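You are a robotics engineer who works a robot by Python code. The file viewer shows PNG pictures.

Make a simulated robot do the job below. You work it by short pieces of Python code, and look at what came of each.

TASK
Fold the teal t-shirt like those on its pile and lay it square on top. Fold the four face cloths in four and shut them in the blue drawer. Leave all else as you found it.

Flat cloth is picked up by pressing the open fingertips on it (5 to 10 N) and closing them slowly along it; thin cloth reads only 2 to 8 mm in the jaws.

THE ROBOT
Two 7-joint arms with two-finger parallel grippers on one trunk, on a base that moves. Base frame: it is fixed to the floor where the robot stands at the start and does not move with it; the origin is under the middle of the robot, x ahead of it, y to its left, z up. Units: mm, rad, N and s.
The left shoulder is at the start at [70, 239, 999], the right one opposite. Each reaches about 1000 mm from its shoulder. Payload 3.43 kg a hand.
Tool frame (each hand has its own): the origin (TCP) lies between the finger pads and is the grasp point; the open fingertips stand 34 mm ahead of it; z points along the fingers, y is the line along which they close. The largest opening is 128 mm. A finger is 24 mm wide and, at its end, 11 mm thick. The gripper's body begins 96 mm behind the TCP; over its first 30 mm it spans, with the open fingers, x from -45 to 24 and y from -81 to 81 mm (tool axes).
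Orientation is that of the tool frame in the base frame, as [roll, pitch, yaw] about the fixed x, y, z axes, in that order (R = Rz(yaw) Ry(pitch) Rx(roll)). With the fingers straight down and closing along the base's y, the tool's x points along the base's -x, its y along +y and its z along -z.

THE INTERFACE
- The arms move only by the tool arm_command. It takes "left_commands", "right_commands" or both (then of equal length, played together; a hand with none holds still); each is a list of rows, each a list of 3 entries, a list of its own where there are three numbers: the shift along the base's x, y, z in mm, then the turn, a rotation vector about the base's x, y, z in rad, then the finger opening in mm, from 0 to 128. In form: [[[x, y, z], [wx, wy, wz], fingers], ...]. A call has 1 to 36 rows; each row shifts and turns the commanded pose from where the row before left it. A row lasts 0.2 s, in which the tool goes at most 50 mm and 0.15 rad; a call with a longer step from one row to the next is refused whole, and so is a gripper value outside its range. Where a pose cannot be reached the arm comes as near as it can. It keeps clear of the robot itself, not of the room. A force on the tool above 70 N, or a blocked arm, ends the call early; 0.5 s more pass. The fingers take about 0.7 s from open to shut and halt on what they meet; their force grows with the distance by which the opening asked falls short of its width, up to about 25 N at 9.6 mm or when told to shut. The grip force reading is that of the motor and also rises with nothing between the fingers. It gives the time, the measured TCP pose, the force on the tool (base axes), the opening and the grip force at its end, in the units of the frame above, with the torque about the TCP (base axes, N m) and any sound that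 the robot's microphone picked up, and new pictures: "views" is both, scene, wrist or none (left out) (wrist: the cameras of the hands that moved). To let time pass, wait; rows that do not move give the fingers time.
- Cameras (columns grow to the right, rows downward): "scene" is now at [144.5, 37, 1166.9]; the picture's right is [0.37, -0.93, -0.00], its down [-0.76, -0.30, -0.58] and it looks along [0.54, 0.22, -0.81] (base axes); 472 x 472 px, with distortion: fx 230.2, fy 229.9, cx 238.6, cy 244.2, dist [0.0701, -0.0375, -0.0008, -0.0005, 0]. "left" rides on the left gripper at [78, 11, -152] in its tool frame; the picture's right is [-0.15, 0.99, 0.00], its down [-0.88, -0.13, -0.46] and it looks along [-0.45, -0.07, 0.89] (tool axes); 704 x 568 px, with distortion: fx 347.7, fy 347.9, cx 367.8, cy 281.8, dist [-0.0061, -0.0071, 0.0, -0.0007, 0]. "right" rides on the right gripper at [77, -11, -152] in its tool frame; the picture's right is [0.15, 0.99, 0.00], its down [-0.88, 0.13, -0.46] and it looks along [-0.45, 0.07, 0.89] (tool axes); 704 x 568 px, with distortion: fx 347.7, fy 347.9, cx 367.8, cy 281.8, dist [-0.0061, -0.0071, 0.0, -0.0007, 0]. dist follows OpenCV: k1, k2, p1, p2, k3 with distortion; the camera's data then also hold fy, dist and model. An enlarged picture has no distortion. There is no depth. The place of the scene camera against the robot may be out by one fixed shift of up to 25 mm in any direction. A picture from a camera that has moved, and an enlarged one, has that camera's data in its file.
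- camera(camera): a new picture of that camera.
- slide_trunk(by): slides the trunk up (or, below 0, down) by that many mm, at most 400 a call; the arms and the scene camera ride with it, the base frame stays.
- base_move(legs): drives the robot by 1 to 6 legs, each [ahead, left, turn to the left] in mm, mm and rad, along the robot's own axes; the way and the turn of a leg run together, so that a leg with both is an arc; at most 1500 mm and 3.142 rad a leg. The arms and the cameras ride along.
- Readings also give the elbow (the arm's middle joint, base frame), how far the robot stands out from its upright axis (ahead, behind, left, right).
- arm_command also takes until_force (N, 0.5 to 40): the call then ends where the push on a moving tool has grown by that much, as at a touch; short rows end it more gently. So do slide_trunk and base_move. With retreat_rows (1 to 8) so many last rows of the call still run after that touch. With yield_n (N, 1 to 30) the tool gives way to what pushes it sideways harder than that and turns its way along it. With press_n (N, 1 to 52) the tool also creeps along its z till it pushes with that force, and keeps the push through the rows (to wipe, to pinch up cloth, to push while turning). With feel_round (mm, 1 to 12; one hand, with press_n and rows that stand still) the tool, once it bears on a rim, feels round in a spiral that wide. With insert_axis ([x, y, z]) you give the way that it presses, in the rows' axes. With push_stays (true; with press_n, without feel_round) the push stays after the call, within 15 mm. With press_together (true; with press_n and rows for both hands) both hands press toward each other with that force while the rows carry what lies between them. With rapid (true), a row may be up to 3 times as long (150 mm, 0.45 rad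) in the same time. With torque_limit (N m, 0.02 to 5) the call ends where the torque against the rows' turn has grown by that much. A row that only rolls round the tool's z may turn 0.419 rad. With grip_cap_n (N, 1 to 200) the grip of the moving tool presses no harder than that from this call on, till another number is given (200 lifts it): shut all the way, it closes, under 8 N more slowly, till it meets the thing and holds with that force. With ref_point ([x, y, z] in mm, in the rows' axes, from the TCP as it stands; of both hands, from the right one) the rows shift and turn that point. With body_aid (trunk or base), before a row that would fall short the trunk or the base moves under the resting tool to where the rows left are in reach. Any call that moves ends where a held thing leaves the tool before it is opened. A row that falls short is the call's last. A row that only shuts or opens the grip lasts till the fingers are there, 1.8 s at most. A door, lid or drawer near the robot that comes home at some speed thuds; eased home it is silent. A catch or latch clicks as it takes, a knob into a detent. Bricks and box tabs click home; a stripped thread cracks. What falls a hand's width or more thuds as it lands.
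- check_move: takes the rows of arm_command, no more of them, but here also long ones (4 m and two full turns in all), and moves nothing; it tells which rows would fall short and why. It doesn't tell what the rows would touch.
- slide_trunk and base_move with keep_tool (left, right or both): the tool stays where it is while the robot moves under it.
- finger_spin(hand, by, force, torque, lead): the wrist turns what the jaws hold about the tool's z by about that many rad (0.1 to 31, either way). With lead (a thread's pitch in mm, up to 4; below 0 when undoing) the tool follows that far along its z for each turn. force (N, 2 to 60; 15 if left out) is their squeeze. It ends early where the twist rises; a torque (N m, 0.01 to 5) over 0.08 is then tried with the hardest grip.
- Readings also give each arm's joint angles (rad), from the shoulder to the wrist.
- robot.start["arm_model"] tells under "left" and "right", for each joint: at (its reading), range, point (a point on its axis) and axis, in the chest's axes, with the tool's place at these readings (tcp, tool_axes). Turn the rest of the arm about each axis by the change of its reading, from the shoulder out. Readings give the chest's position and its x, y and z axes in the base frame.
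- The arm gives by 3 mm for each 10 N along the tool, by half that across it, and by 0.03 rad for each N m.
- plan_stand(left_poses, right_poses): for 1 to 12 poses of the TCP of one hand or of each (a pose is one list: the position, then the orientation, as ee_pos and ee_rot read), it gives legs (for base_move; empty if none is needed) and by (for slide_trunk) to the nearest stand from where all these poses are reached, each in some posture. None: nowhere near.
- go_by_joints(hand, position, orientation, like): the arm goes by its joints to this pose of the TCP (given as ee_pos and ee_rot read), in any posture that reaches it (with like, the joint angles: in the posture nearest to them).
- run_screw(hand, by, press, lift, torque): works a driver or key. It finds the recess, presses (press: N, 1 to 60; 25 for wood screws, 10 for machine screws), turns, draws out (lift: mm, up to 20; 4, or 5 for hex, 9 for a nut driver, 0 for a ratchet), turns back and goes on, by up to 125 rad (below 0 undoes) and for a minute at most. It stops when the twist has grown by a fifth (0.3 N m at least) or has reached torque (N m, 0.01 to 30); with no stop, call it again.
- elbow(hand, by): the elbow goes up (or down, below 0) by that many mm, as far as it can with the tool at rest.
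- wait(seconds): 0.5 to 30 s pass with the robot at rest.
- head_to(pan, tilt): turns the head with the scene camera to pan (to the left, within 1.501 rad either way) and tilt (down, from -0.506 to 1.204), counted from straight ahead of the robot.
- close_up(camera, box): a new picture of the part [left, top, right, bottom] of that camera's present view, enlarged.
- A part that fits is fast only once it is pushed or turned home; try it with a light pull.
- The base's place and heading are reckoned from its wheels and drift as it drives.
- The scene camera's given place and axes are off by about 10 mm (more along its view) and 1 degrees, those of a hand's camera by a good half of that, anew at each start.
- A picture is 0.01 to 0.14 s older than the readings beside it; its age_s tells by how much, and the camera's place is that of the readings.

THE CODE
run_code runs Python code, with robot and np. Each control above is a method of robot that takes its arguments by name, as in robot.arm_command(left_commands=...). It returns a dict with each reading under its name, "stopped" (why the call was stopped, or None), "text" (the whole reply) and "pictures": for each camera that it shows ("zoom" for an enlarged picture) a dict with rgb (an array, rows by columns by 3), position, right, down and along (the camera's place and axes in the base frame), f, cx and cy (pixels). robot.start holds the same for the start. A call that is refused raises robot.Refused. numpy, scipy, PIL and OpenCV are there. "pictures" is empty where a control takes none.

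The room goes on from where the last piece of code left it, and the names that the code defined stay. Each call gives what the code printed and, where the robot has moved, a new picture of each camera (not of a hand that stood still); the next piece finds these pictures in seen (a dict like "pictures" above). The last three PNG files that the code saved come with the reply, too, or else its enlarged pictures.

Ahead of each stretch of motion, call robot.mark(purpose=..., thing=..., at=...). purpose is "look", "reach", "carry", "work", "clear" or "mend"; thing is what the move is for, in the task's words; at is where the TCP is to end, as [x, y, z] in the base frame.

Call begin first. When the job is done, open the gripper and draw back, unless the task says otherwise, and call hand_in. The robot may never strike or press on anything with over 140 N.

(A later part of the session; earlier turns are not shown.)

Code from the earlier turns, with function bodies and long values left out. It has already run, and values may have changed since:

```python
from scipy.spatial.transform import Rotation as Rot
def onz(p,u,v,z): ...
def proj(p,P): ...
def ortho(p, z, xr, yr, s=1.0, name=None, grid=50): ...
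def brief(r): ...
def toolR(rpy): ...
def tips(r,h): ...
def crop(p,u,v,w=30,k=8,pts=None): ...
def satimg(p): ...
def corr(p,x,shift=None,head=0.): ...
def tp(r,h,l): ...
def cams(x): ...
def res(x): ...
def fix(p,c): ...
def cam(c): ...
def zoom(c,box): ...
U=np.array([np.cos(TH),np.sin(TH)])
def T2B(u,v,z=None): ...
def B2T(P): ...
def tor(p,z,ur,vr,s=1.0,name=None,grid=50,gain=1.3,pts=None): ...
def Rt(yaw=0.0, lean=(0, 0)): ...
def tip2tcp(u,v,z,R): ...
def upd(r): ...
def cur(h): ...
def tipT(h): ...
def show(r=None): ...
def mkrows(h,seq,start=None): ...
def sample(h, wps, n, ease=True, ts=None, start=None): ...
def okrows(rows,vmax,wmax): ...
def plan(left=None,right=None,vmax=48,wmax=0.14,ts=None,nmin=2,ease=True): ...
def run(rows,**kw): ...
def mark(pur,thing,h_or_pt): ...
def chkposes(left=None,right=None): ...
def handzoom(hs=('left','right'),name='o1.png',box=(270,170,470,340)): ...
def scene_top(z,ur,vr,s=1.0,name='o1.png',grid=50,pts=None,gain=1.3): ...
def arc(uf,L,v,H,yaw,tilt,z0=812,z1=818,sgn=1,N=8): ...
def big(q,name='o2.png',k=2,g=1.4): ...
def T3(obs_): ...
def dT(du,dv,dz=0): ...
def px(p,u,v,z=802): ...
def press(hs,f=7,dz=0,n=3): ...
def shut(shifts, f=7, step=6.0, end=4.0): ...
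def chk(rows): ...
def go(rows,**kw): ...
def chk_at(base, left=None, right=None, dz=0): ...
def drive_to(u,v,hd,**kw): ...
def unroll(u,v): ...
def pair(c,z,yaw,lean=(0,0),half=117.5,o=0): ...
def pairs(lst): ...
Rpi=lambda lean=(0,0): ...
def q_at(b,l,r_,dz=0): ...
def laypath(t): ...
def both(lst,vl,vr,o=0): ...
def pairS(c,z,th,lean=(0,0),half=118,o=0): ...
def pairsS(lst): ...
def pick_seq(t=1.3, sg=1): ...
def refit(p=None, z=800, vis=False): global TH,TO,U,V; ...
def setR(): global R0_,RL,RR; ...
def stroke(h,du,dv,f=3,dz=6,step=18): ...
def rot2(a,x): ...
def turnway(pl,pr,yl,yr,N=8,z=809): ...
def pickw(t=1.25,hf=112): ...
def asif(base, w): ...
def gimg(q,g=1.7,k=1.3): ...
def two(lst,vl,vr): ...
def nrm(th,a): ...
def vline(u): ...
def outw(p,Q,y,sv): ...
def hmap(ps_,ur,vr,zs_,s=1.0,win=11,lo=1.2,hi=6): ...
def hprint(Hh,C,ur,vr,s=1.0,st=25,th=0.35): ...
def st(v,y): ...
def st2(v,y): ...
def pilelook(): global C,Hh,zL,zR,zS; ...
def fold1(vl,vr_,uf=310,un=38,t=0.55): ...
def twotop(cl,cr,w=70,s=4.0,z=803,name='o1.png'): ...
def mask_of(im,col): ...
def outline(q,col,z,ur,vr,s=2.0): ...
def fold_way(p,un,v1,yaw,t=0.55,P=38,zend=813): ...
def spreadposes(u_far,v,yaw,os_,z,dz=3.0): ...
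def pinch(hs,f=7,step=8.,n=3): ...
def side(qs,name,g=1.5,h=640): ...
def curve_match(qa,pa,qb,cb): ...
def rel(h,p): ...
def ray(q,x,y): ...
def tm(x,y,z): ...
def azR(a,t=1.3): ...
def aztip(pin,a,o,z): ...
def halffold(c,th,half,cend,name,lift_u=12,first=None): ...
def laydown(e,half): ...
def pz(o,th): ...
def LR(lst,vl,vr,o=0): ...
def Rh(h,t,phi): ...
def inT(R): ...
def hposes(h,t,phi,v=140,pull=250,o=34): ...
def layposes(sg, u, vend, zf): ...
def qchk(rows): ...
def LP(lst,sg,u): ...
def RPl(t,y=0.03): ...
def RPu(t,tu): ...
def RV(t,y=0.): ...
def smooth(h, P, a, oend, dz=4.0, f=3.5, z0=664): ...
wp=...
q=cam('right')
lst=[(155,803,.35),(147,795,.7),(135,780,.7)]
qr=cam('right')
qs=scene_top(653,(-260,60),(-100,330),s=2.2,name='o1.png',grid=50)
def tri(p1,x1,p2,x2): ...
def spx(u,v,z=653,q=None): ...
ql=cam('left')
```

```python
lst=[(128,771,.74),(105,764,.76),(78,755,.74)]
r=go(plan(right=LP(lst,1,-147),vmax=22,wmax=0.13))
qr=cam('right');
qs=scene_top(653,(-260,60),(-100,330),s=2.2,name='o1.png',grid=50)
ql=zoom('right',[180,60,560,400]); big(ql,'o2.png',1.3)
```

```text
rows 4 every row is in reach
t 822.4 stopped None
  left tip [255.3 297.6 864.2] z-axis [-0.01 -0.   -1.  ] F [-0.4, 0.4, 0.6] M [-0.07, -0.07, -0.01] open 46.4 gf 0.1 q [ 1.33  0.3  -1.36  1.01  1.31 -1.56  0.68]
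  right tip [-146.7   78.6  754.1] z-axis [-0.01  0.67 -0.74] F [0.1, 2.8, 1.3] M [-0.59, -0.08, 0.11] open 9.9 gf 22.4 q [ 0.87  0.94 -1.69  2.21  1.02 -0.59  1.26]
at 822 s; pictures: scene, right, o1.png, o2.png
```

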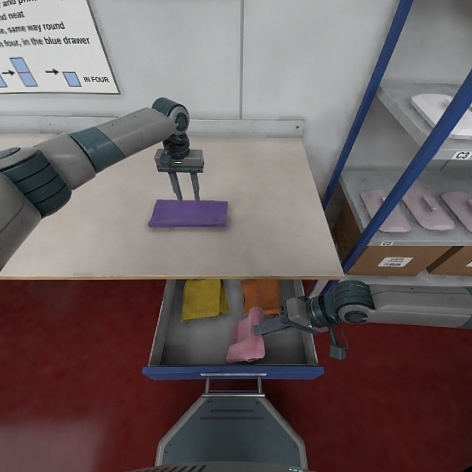

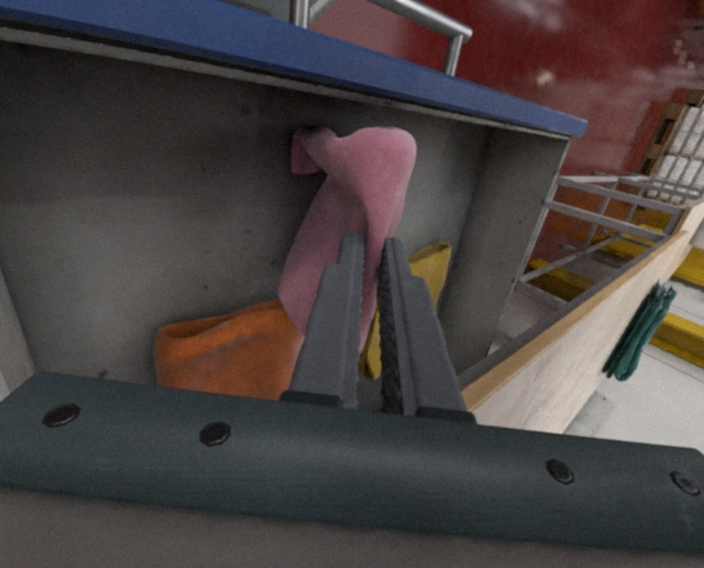

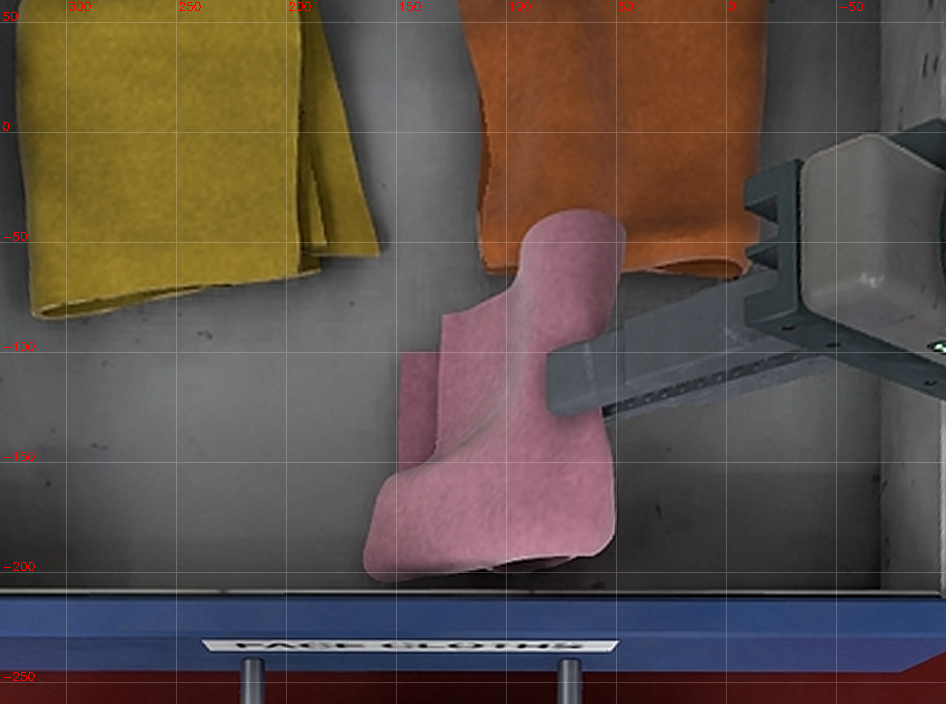

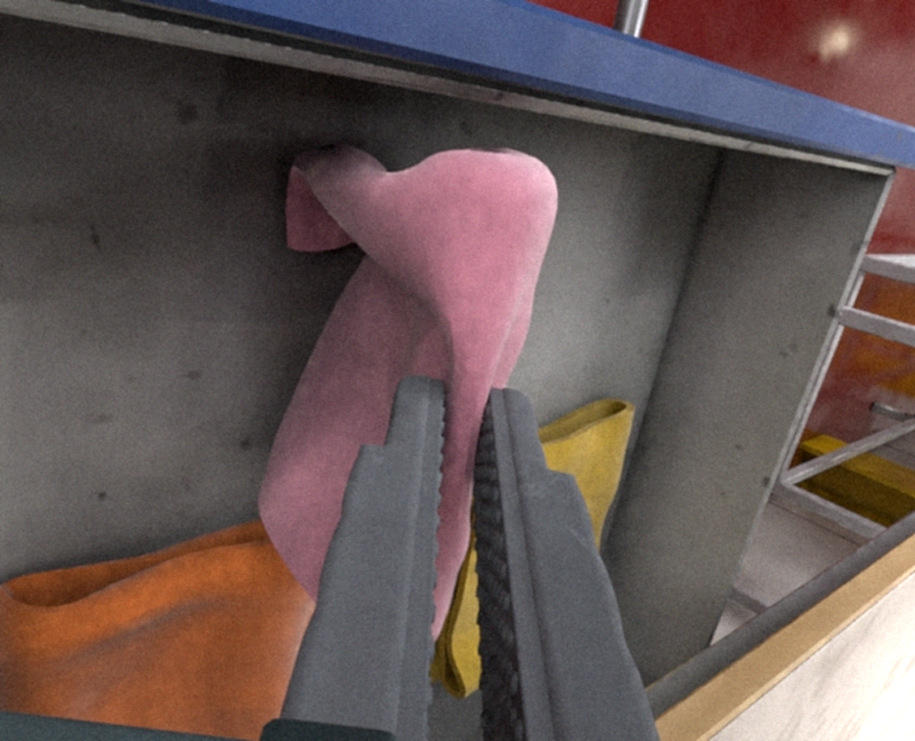

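```python
a=zoom('right',[270,105,390,225]); b=zoom('scene',[215,300,285,370])
side([a,b],'o1.png',1.9,h=760)
```

```text
at 822 s; pictures: o1.png
```

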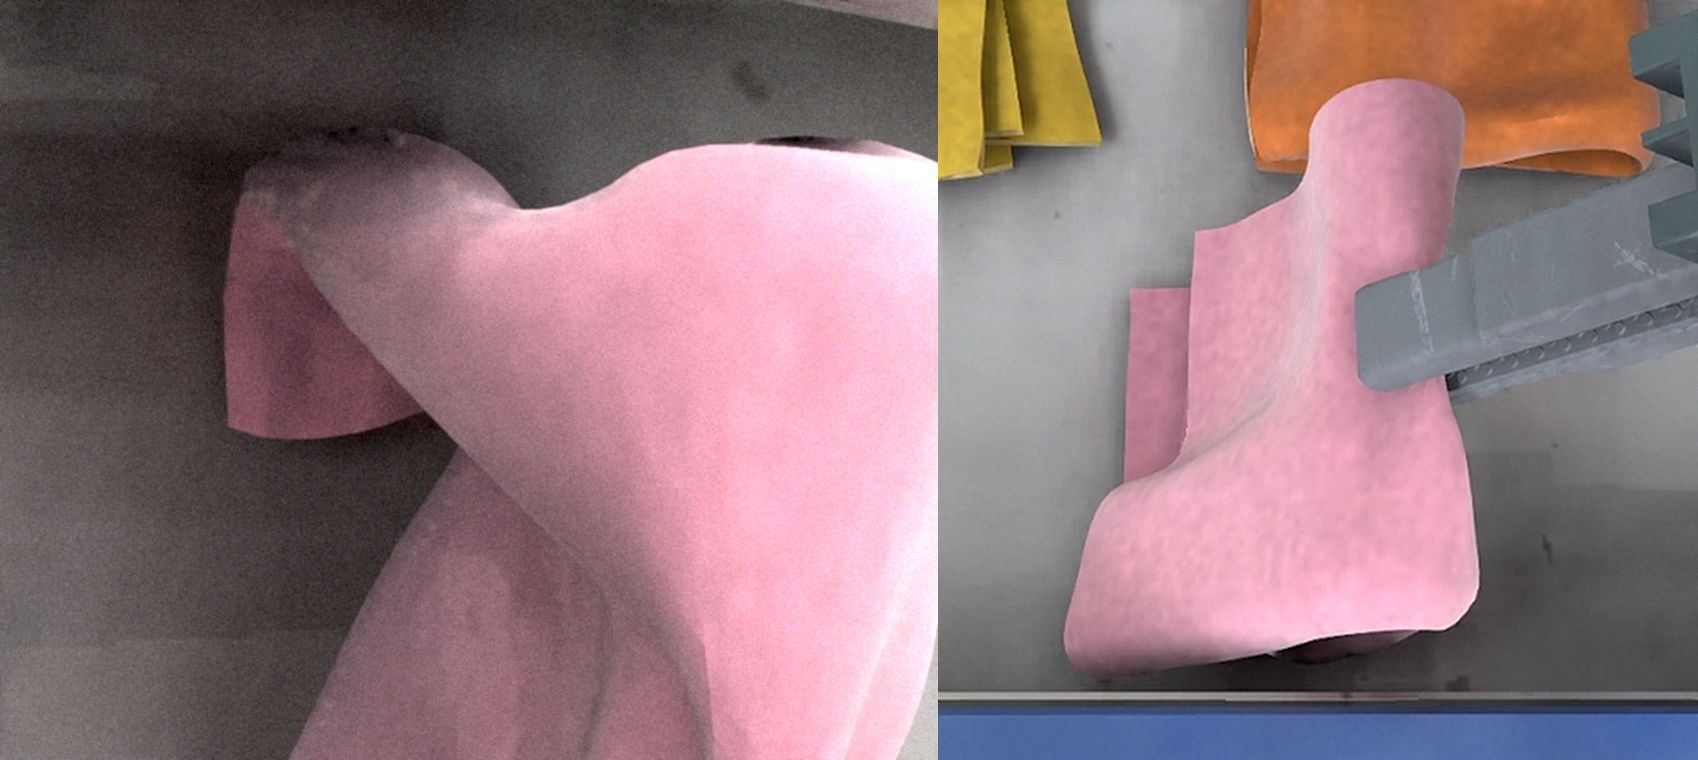

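```python
k=a['rgb'].shape[0]/760
print(a['rgb'].shape,b['rgb'].shape)
for nme,(x,y) in dict(tl=(245,175),bl=(228,428),br=(420,412),top=(345,128),tubeR=(515,208),hang=(465,452),hang2=(290,758)).items():
    print(nme,[tuple(px(a,x*k,y*k,z)[:2]) for z in(647,660,675)])
k2=b['rgb'].shape[0]/760
for nme,(x,y) in dict(dk=(1130,289),dk2=(1125,480),topc=(1196,232),tubeT=(1075,665),under=(1330,660)).items():
    print(nme,[tuple(px(b,(x-938)*k2,y*k2,z)[:2]) for z in(647,660,675)])
print(B2T(a['position']))
tor(qr,648,(-240,-40),(-20,220),3.5,'o2.png',25,1.9)
```

```text
(570, 704, 3) (472, 472, 3)
tl [(np.float64(-193.4), np.float64(92.3)), (np.float64(-194.8), np.float64(84.3)), (np.float64(-196.4), np.float64(75.1))]
bl [(np.float64(-165.8), np.float64(92.0)), (np.float64(-168.8), np.float64(84.0)), (np.float64(-172.2), np.float64(74.8))]
br [(np.float64(-167.9), np.float64(119.1)), (np.float64(-170.8), np.float64(109.6)), (np.float64(-174.0), np.float64(98.6))]
top [(np.float64(-199.4), np.float64(105.0)), (np.float64(-200.4), np.float64(96.3)), (np.float64(-201.7), np.float64(86.2))]
tubeR [(np.float64(-192.5), np.float64(130.5)), (np.float64(-193.9), np.float64(120.3)), (np.float64(-195.6), np.float64(108.6))]
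hang [(np.float64(-163.0), np.float64(126.7)), (np.float64(-166.1), np.float64(116.8)), (np.float64(-169.7), np.float64(105.3))]
hang2 [(np.float64(-124.3), np.float64(103.9)), (np.float64(-129.6), np.float64(95.2)), (np.float64(-135.7), np.float64(85.2))]
dk [(np.float64(-98.5), np.float64(147.8)), (np.float64(-102.6), np.float64(147.6)), (np.float64(-107.4), np.float64(147.4))]
dk2 [(np.float64(-152.4), np.float64(148.6)), (np.float64(-155.6), np.float64(148.4)), (np.float64(-159.4), np.float64(148.2))]
topc [(np.float64(-81.4), np.float64(128.0)), (np.float64(-85.9), np.float64(128.2)), (np.float64(-91.0), np.float64(128.4))]
tubeT [(np.float64(-200.3), np.float64(161.7)), (np.float64(-202.7), np.float64(161.3)), (np.float64(-205.5), np.float64(160.8))]
under [(np.float64(-199.2), np.float64(91.8)), (np.float64(-201.7), np.float64(92.6)), (np.float64(-204.5), np.float64(93.5))]
[-218.121  -49.211  876.566]
at 822 s; pictures: o2.png
```

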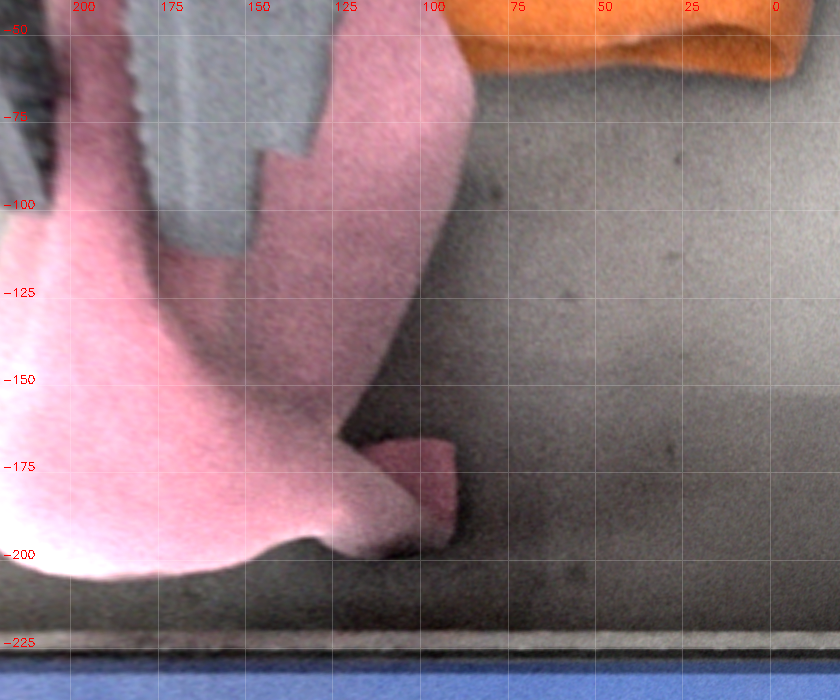

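```python
lst=[(58,757,.7),(34,756,.64)]
r=go(plan(right=LP(lst,1,-145),vmax=20,wmax=0.13))
qr=cam('right');
qs=scene_top(650,(-260,20),(-100,230),s=2.8,name='o1.png',grid=50)
ql=zoom('right',[200,80,500,380]); big(ql,'o2.png',1.3,1.7)
```

```text
rows 3 every row is in reach
t 823.5 stopped None
  left tip [255.2 297.7 864.3] z-axis [-0.01 -0.   -1.  ] F [-0.2, 0.5, 0.7] M [-0.1, -0.02, -0.02] open 46.4 gf 0.1 q [ 1.33  0.3  -1.36  1.01  1.31 -1.56  0.68]
  right tip [-145.    34.7  756.8] z-axis [ 0.   0.6 -0.8] F [0.1, 2.7, 1.1] M [-0.51, -0.03, 0.08] open 9.9 gf 22.4 q [ 0.92  1.   -1.69  2.25  1.04 -0.68  1.25]
at 824 s; pictures: scene, right, o1.png, o2.png
```

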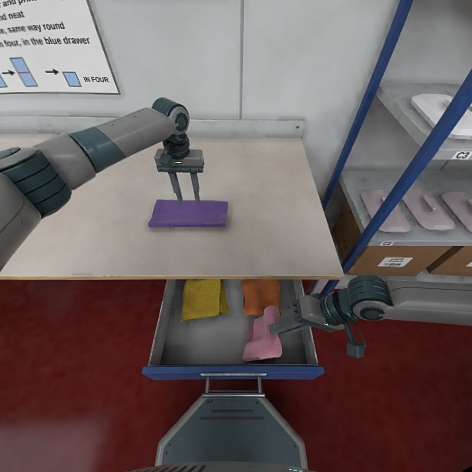

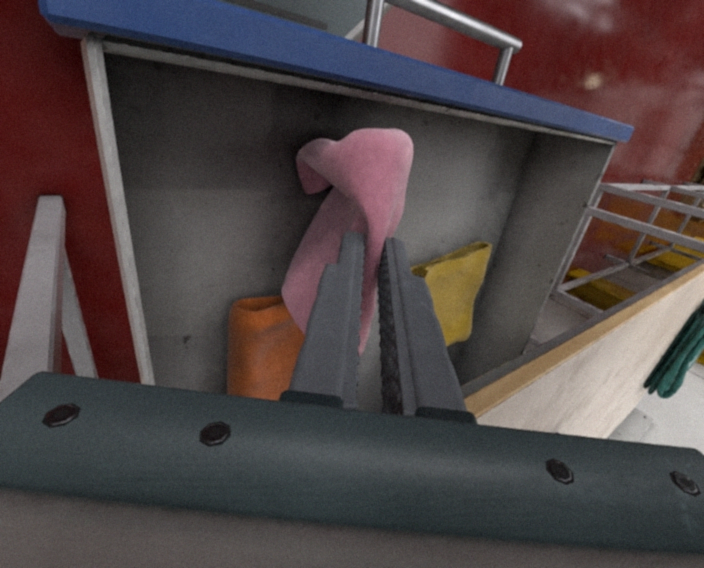

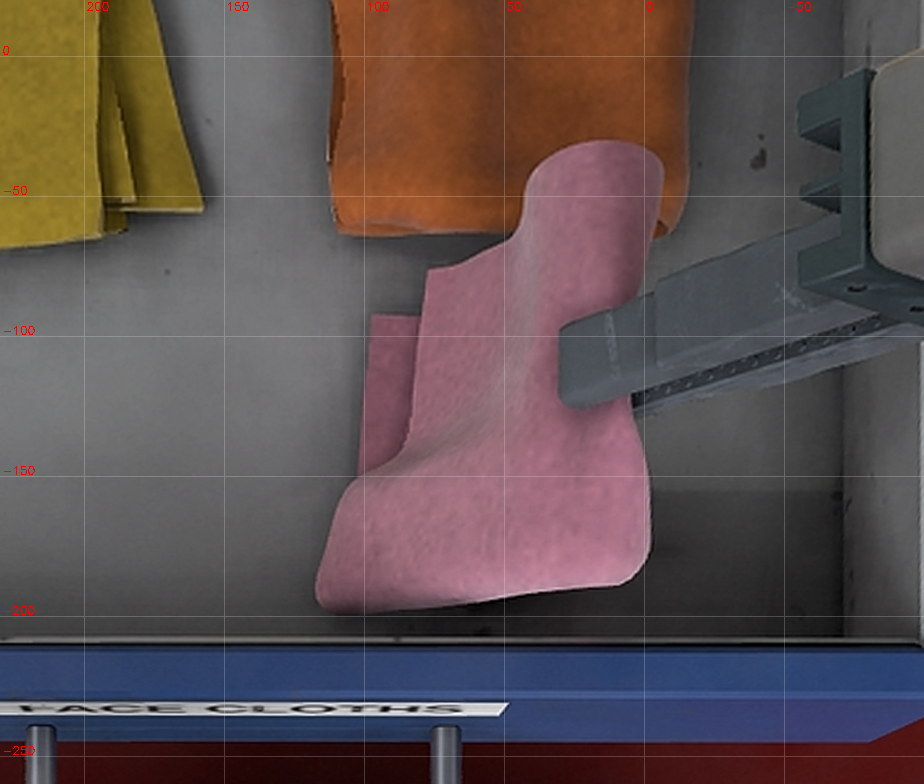

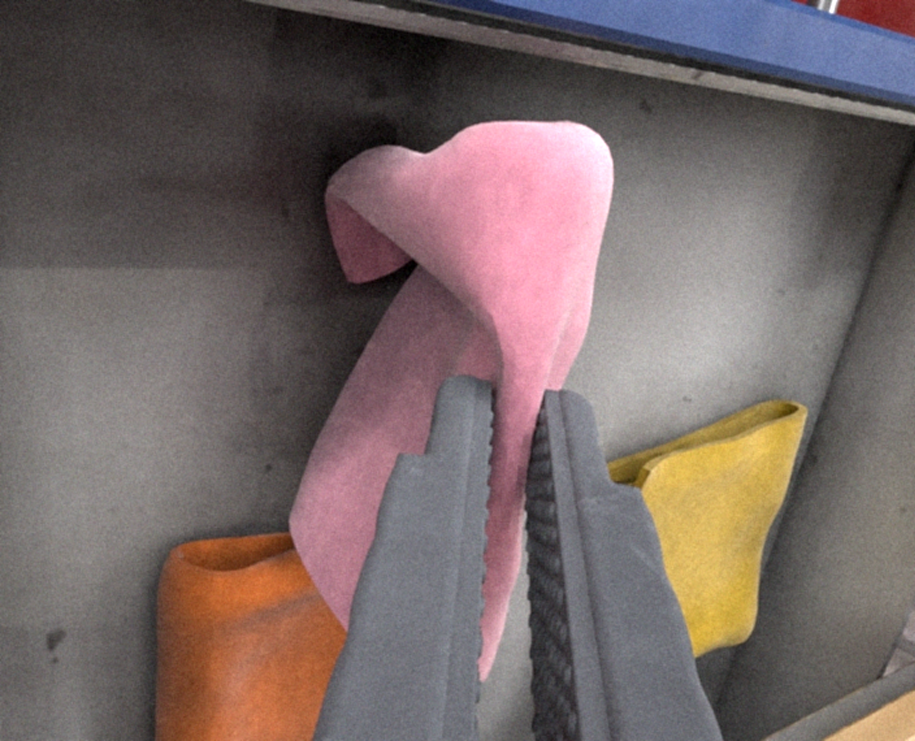

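```python
mark('work','pink face cloth',(-140,-10,665))
rows=plan(right=[((-138,24,758),Rt(0,(-0.25,0.62)),0)],vmax=20,wmax=0.09)
r=go(rows)
qr=cam('right');
qs=scene_top(650,(-260,20),(-100,230),s=2.8,name='o1.png',grid=50)
ql=zoom('right',[200,80,500,380]); big(ql,'o2.png',1.3,1.7)
```

```text
rows 4 every row is in reach
t 825.2 stopped None
  left tip [255.4 297.6 864.2] z-axis [-0.01 -0.   -1.  ] F [-0.4, -0.2, 0.8] M [0.01, -0.05, -0.02] open 46.4 gf 0.0 q [ 1.33  0.31 -1.36  1.01  1.31 -1.56  0.68]
  right tip [-137.8   23.4  757.1] z-axis [-0.23  0.57 -0.79] F [0.4, 2.1, 1.3] M [-0.47, -0.15, 0.19] open 9.9 gf 22.8 q [ 1.06  0.94 -1.75  2.07  1.59 -0.78  0.92]
at 825 s; pictures: scene, right, o1.png, o2.png
```

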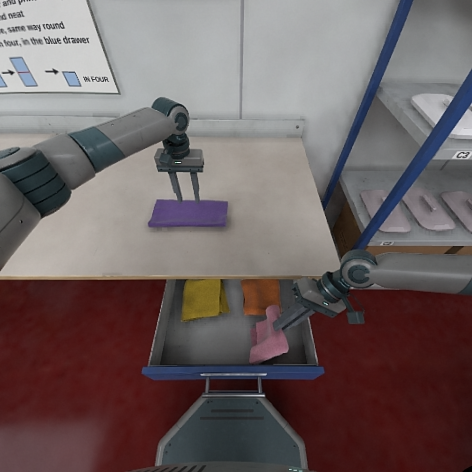

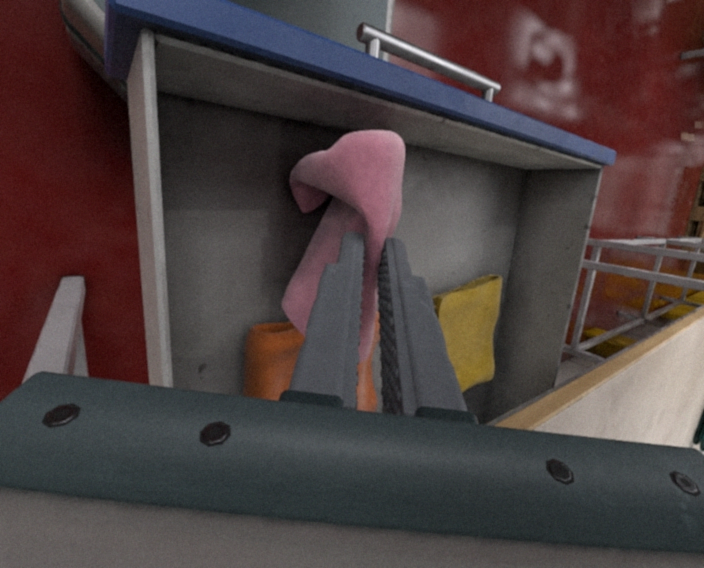

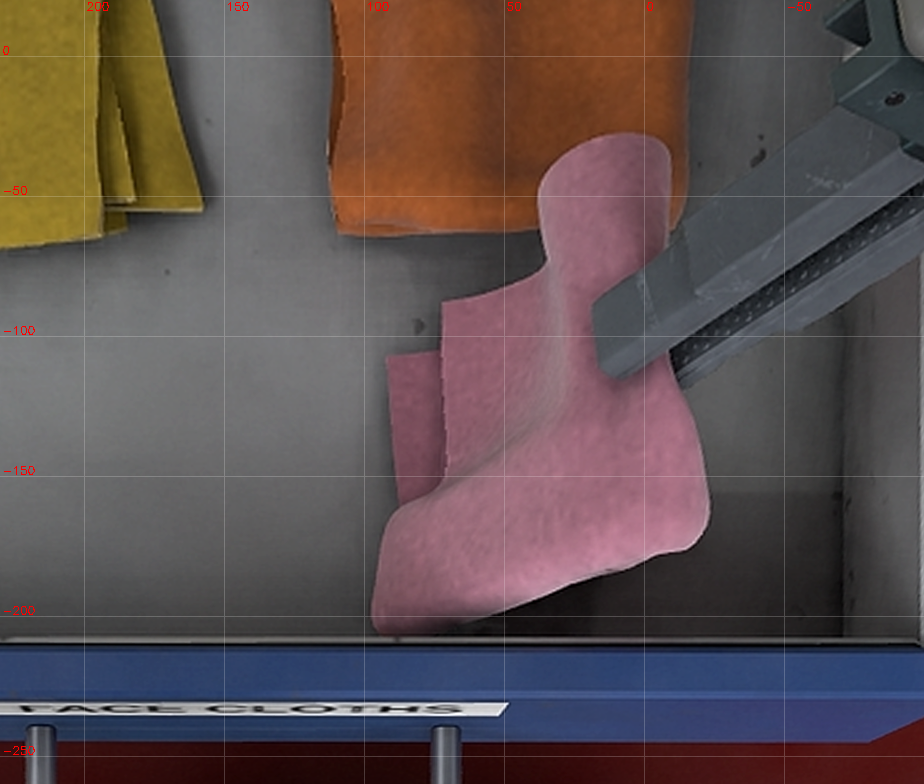

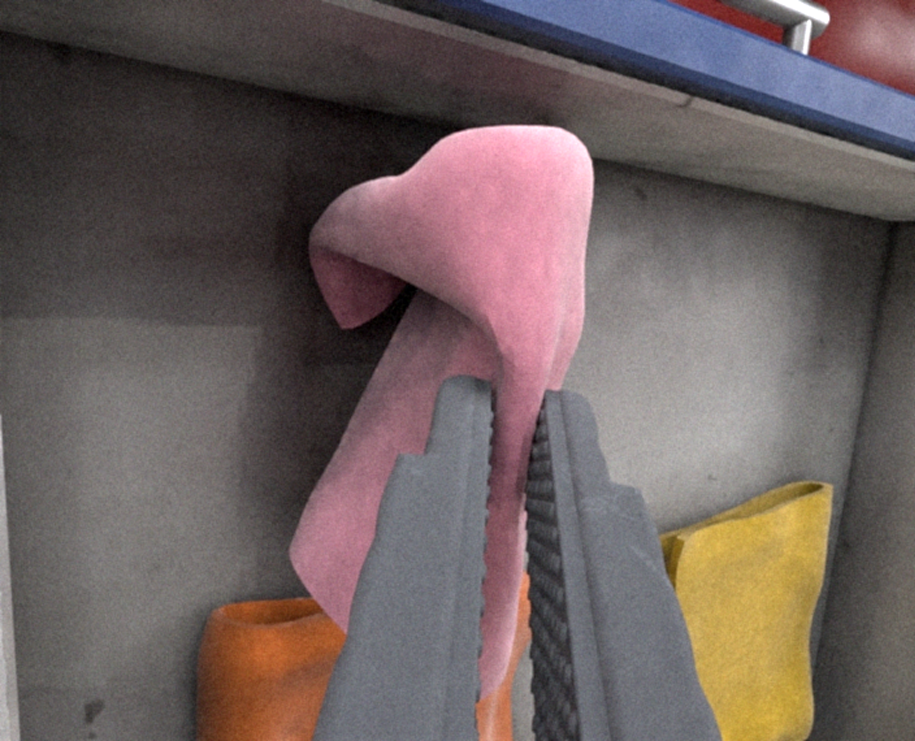

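```python
k=1/1.3
for nme,(x,y) in dict(tip=(345,327),edge=(405,285),bulge=(310,250),top=(360,182),farc=(290,553),ridge=(520,127)).items():
    print(nme,[tuple(float(t) for t in px(ql,x*k,y*k,z)[:2]) for z in(647,660,675,700,750)])
a=zoom('right',[275,130,365,230]); big(a,'o1.png',1.3,2.2)
```

```text
tip [(-152.5, 37.5), (-153.3, 31.0), (-154.1, 23.5), (-155.6, 11.1), (-158.6, -13.9)]
edge [(-167.3, 59.3), (-167.3, 51.7), (-167.4, 43.0), (-167.4, 28.4), (-167.5, -0.8)]
bulge [(-175.7, 24.6), (-175.3, 18.8), (-174.8, 12.1), (-174.1, 0.8), (-172.6, -21.7)]
top [(-197.9, 41.1), (-196.4, 34.4), (-194.7, 26.7), (-191.8, 13.9), (-186.0, -11.8)]
farc [(-77.0, 20.0), (-81.6, 14.4), (-86.8, 7.9), (-95.6, -2.9), (-113.1, -24.5)]
ridge [(-224.4, 102.7), (-221.6, 93.0), (-218.3, 81.7), (-212.9, 62.9), (-202.0, 25.4)]
at 825 s; pictures: o1.png
```

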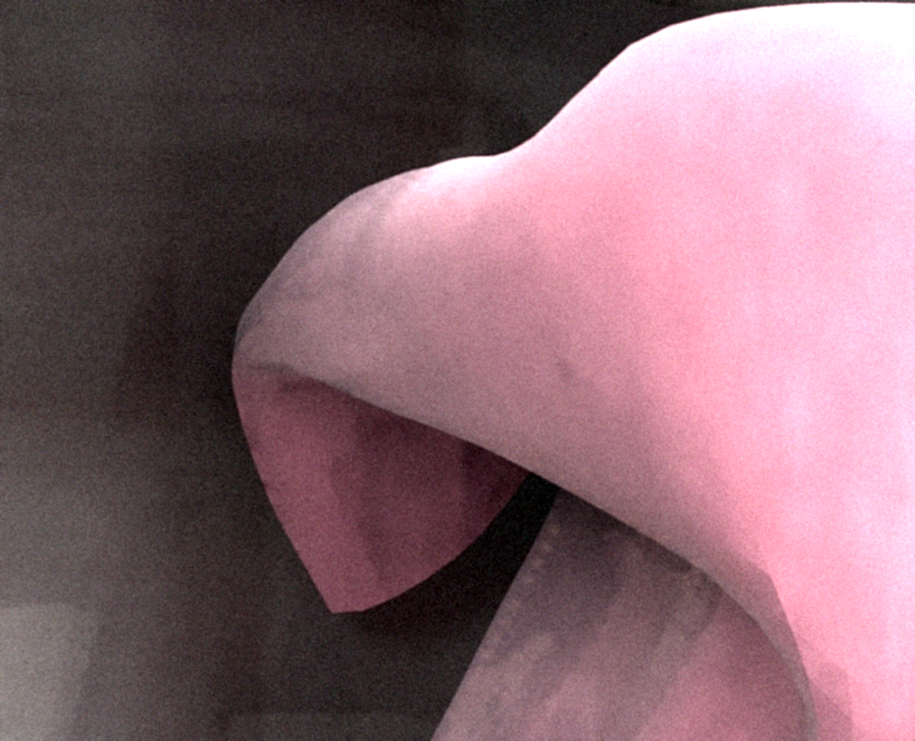

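```python
def RY(psi,rho,t):
    # ridge yawed by psi, near end raised by rho, leaned by t about the ridge (t>0: fingers point to +v)
    R0=Rt(0,(-rho,0)); ax=R0[:,0]
    ax=ax*np.sign(ax[:2]@U)
    R1=Rot.from_rotvec(ax*t).as_matrix()@R0
    return Rot.from_euler('z',psi).as_matrix()@R1
print(np.round(RY(0,0,0.7)-Rt(0,(0,0.7)),3))
wp=[((-139,34,792),RY(-0.02,0.22,0.62),0),((-141,140,806),RY(-0.2,0.25,0.66),0),((-143,240,800),RY(-0.32,0.28,0.7),0)]
wp2=[((-143,234,778),RY(-0.32,0.28,0.7),0),((-141,200,762),RY(-0.32,0.28,0.72),0),((-140,155,748),RY(-0.28,0.24,0.72),0)]
wp3=[((-143,108,733),RY(-0.15,0.12,0.68),0),((-146,64,712),RY(0,0,0.6),0),((-147,28,688),RY(0,0,0.5),0),((-147,5,665),RY(0,0,0.38),0)]
print(qchk(plan(right=wp+wp2+wp3,vmax=40)))
mark('mend','pink face cloth',(-143,240,800))
r=go(plan(right=wp,vmax=40))
qr=cam('right');
qs=scene_top(650,(-260,20),(30,360),s=2.8,name='o1.png',grid=50)
ql=zoom('right',[170,60,510,400]); big(ql,'o2.png',1.3,1.7)
```

```text
[[0. 0. 0.]
 [0. 0. 0.]
 [0. 0. 0.]]
(True, 'rows 20 every row is in reach\n')
rows 9 every row is in reach
t 828.5 stopped None
  left tip [255.4 298.2 864.1] z-axis [-0.01 -0.01 -1.  ] F [-0.5, 0.5, 0.8] M [-0.09, -0.08, -0.02] open 46.4 gf 0.2 q [ 1.33  0.31 -1.36  1.01  1.31 -1.56  0.68]
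  right tip [-143.3  240.   800.8] z-axis [ 0.    0.68 -0.73] F [0.2, 2.4, 1.0] M [-0.49, -0.06, 0.09] open 9.7 gf 22.2 q [ 0.86  0.54 -1.56  2.22  0.79 -0.9   2.09]
at 829 s; pictures: scene, right, o1.png, o2.png
```

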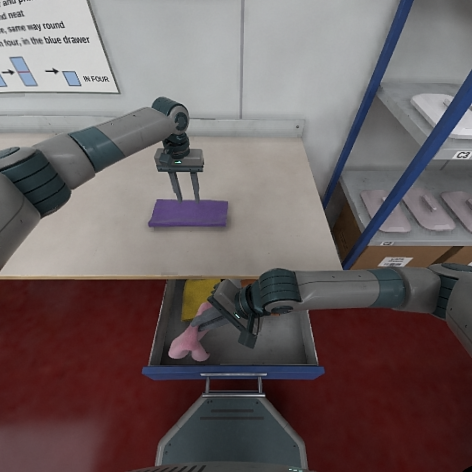

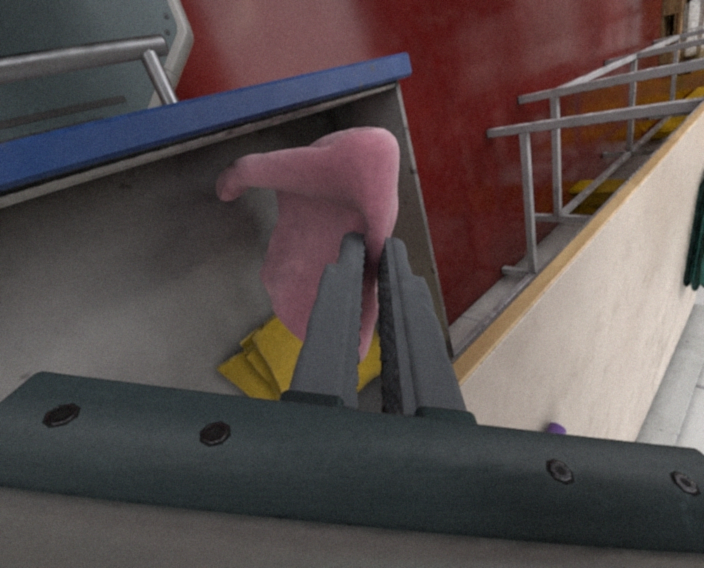

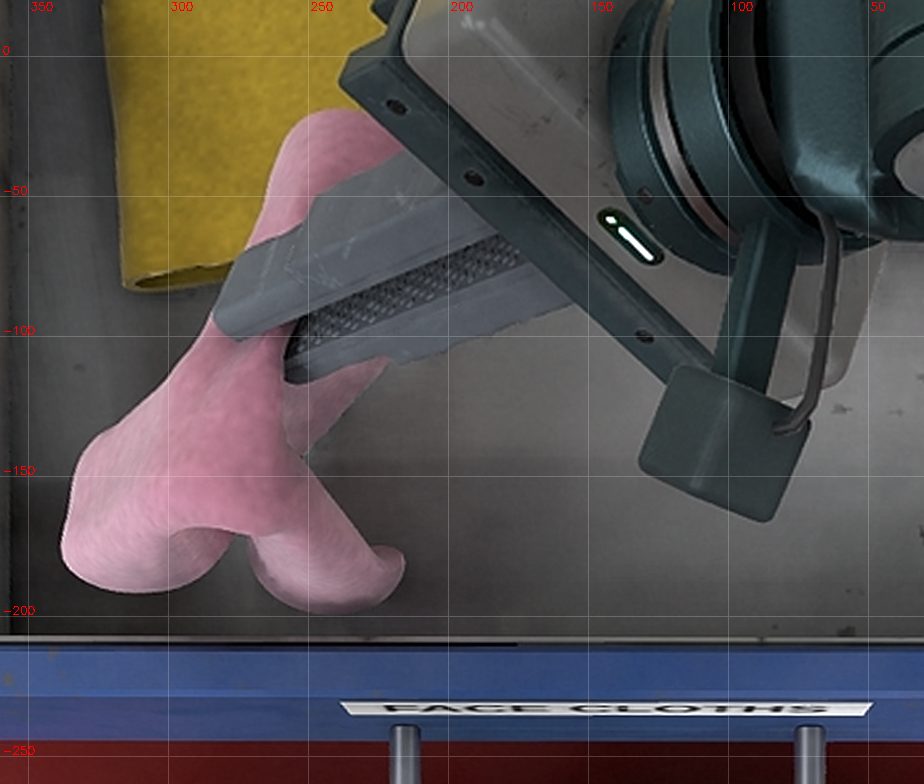

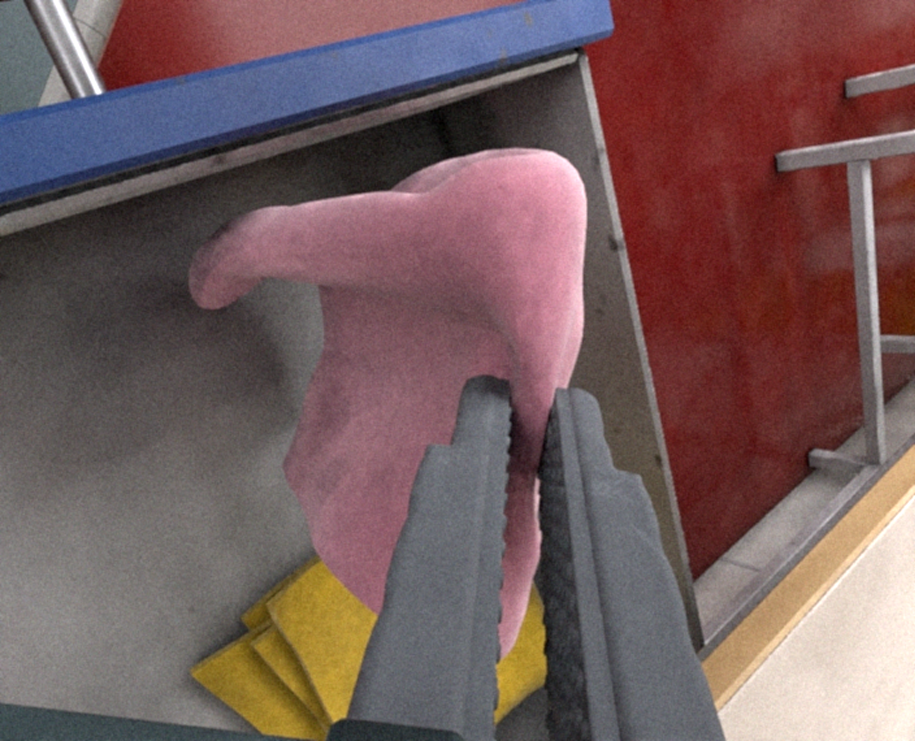

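```python
mark('work','pink face cloth',(-147,5,665))
wp2=[((-145,238,780),RY(-0.42,0.32,0.7),0),((-143,215,764),RY(-0.5,0.34,0.72),0),((-140,175,748),RY(-0.45,0.3,0.74),0),((-140,135,730),RY(-0.32,0.2,0.74),0)]
r=go(plan(right=wp2,vmax=30))
qr=cam('right');
qs=scene_top(650,(-260,20),(0,330),s=2.8,name='o1.png',grid=50)
ql=zoom('right',[170,60,510,400]); big(ql,'o2.png',1.3,1.7)
```

```text
rows 7 every row is in reach
t 830.7 stopped None
  left tip [255.3 297.8 864.2] z-axis [-0.01 -0.   -1.  ] F [-0.6, 0.3, 0.2] M [-0.05, -0.09, -0.02] open 46.4 gf 0.2 q [ 1.33  0.31 -1.36  1.01  1.31 -1.56  0.68]
  right tip [-140.1  134.9  730.3] z-axis [ 0.07  0.68 -0.73] F [0.0, 2.9, 1.0] M [-0.5, -0.01, 0.0] open 9.7 gf 22.0 q [ 0.79  0.8  -1.66  2.18  0.7  -0.62  1.9 ]
at 831 s; pictures: scene, right, o1.png, o2.png
```

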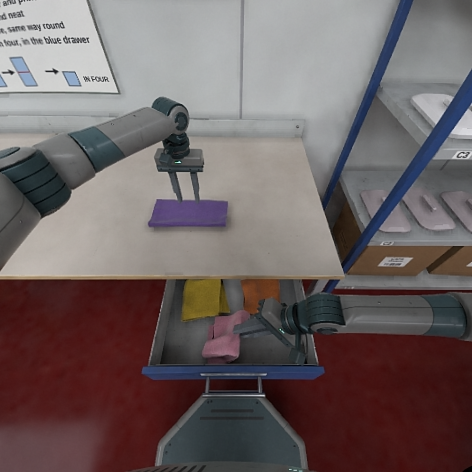

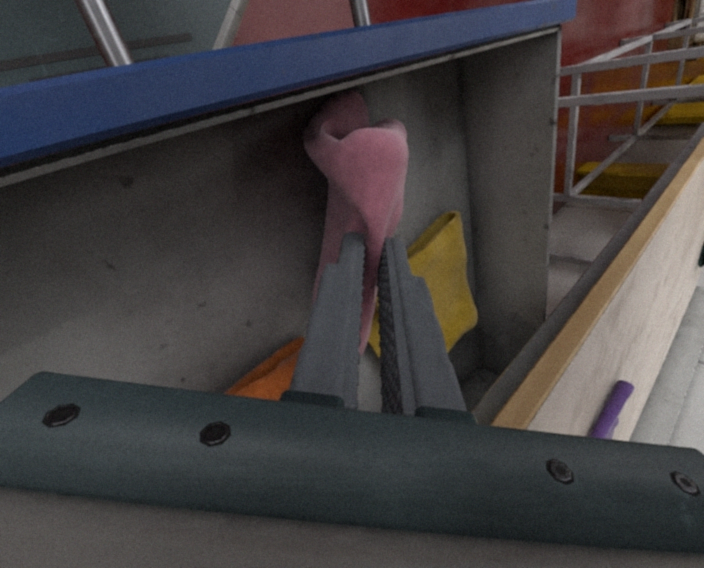

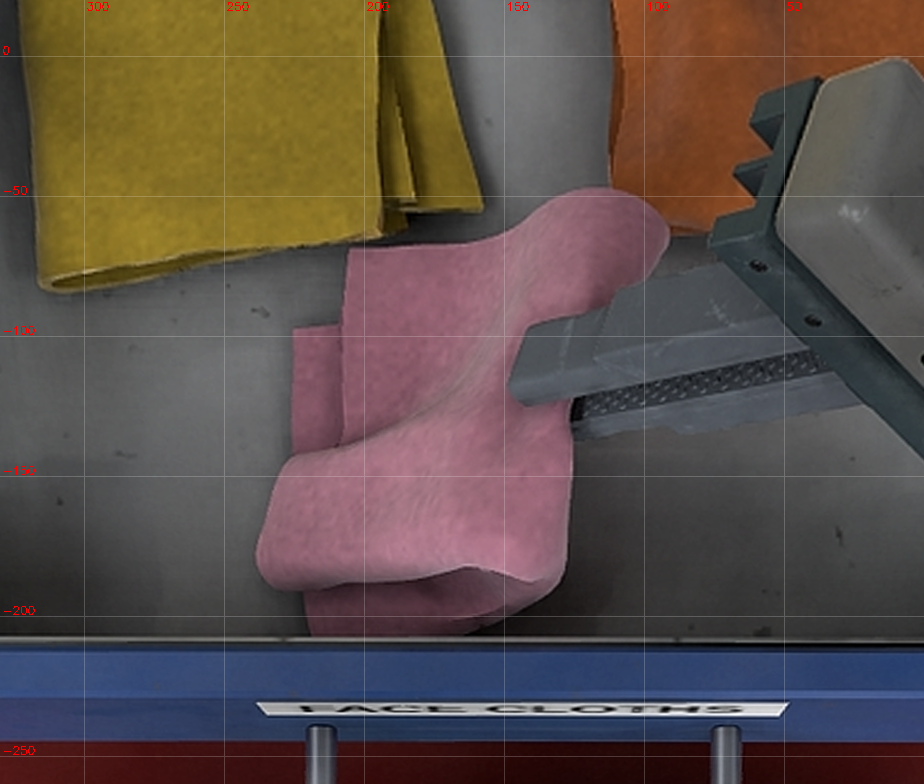

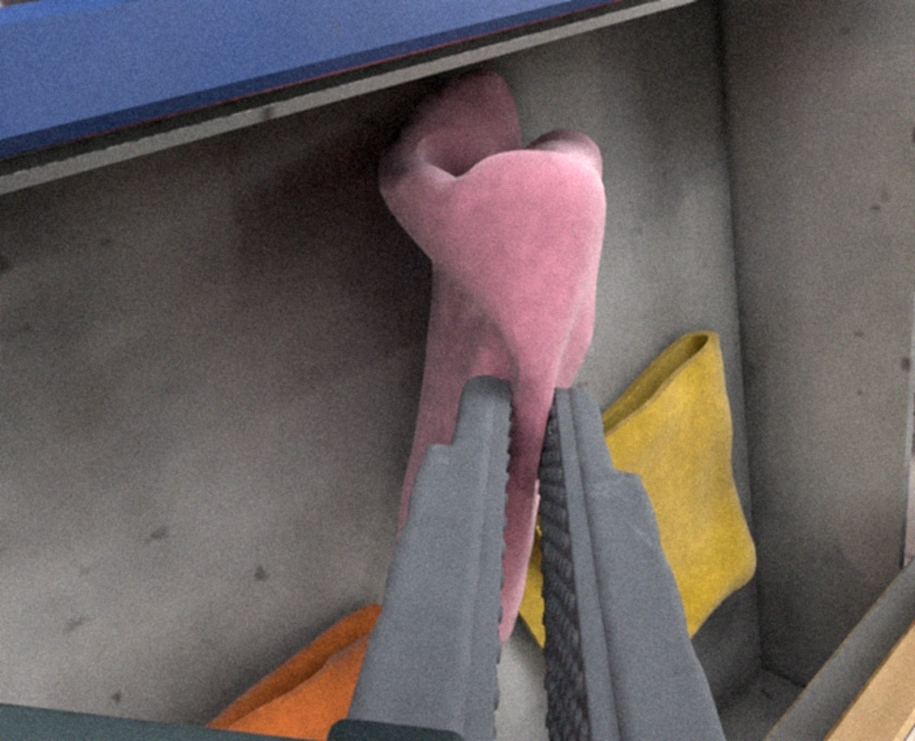

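```python
wp3=[((-143,95,716),RY(-0.16,0.08,0.68),0),((-146,55,698),RY(-0.04,0,0.58),0),((-146,24,680),RY(0,0,0.47),0),((-146,8,665),RY(0,0,0.38),0)]
r=go(plan(right=wp3,vmax=28))
qr=cam('right');
qs=scene_top(655,(-260,20),(-100,230),s=2.8,name='o1.png',grid=50)
big(qr,'o2.png',1.3,1.7)
```

```text
rows 7 every row is in reach
t 832.9 stopped None
  left tip [255.3 297.7 864.2] z-axis [-0.01 -0.   -1.  ] F [-0.2, 0.1, 0.5] M [-0.03, -0.03, -0.02] open 46.4 gf 0.1 q [ 1.33  0.31 -1.36  1.01  1.31 -1.56  0.68]
  right tip [-146.     7.2  664.4] z-axis [-0.01  0.37 -0.93] F [0.0, 2.7, 1.2] M [-0.43, -0.03, 0.03] open 9.7 gf 21.9 q [ 1.02  0.85 -1.96  2.12  0.8  -0.78  1.5 ]
at 833 s; pictures: scene, right, o1.png, o2.png
```

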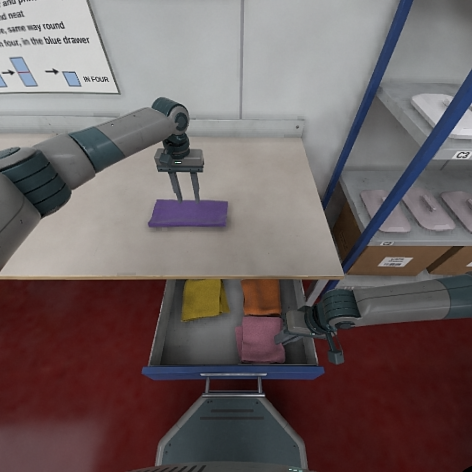

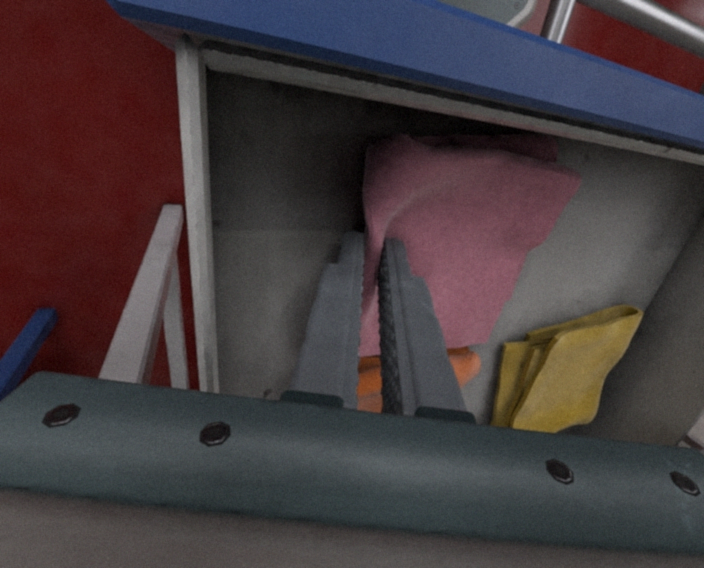

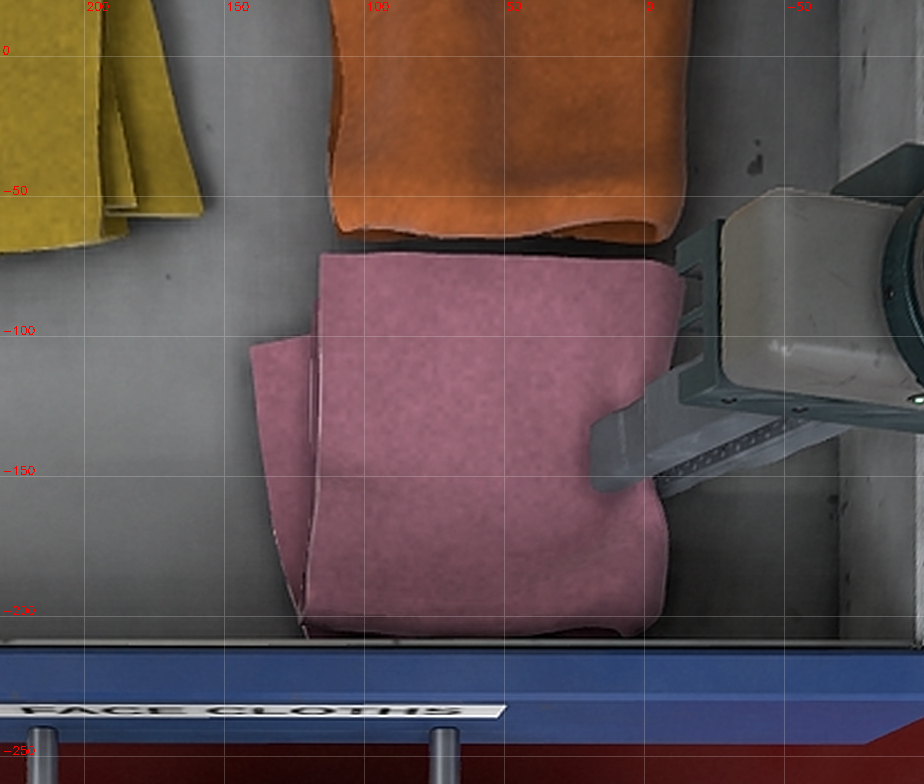

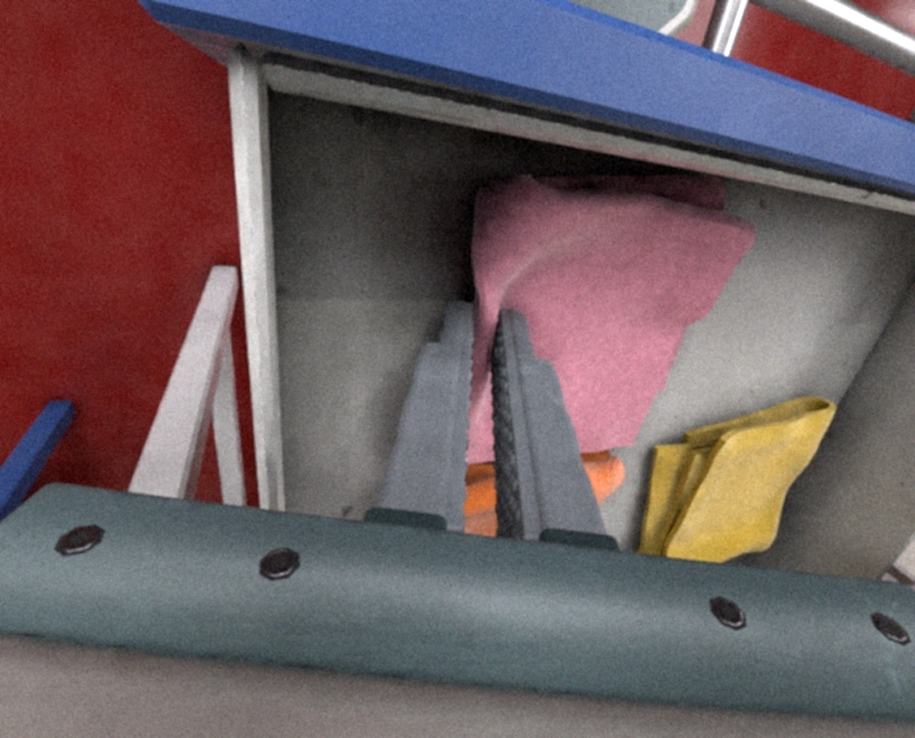

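```python
mark('clear','pink face cloth',(-146,5,730))
r=go(plan(right=[((-146,6,664.5),Rt(0,(0,0.36)),20),((-146,4,672),Rt(0,(0,0.32)),30),((-146,4,700),Rt(0,(0,0.28)),40),((-146,-2,740),Rt(0,(0,0.28)),46)],vmax=22))
qr=cam('right');
qs=scene_top(655,(-260,20),(-100,230),s=2.8,name='o1.png',grid=50)
ql=zoom('right',[280,90,580,390]); big(ql,'o2.png',1.3,1.9)
```

```text
rows 5 every row is in reach
t 834.6 stopped None
  left tip [255.2 297.7 864.3] z-axis [-0.01 -0.   -1.  ] F [-0.4, 0.4, 0.3] M [-0.07, -0.05, -0.02] open 46.4 gf 0.0 q [ 1.33  0.31 -1.36  1.01  1.31 -1.56  0.68]
  right tip [-146.2   -1.7  739.7] z-axis [ 0.    0.28 -0.96] F [0.0, 1.5, 0.5] M [-0.26, -0.03, 0.0] open 44.1 gf 0.0 q [ 1.16  0.86 -1.93  2.32  0.87 -1.02  1.6 ]
at 835 s; pictures: scene, right, o1.png, o2.png
```

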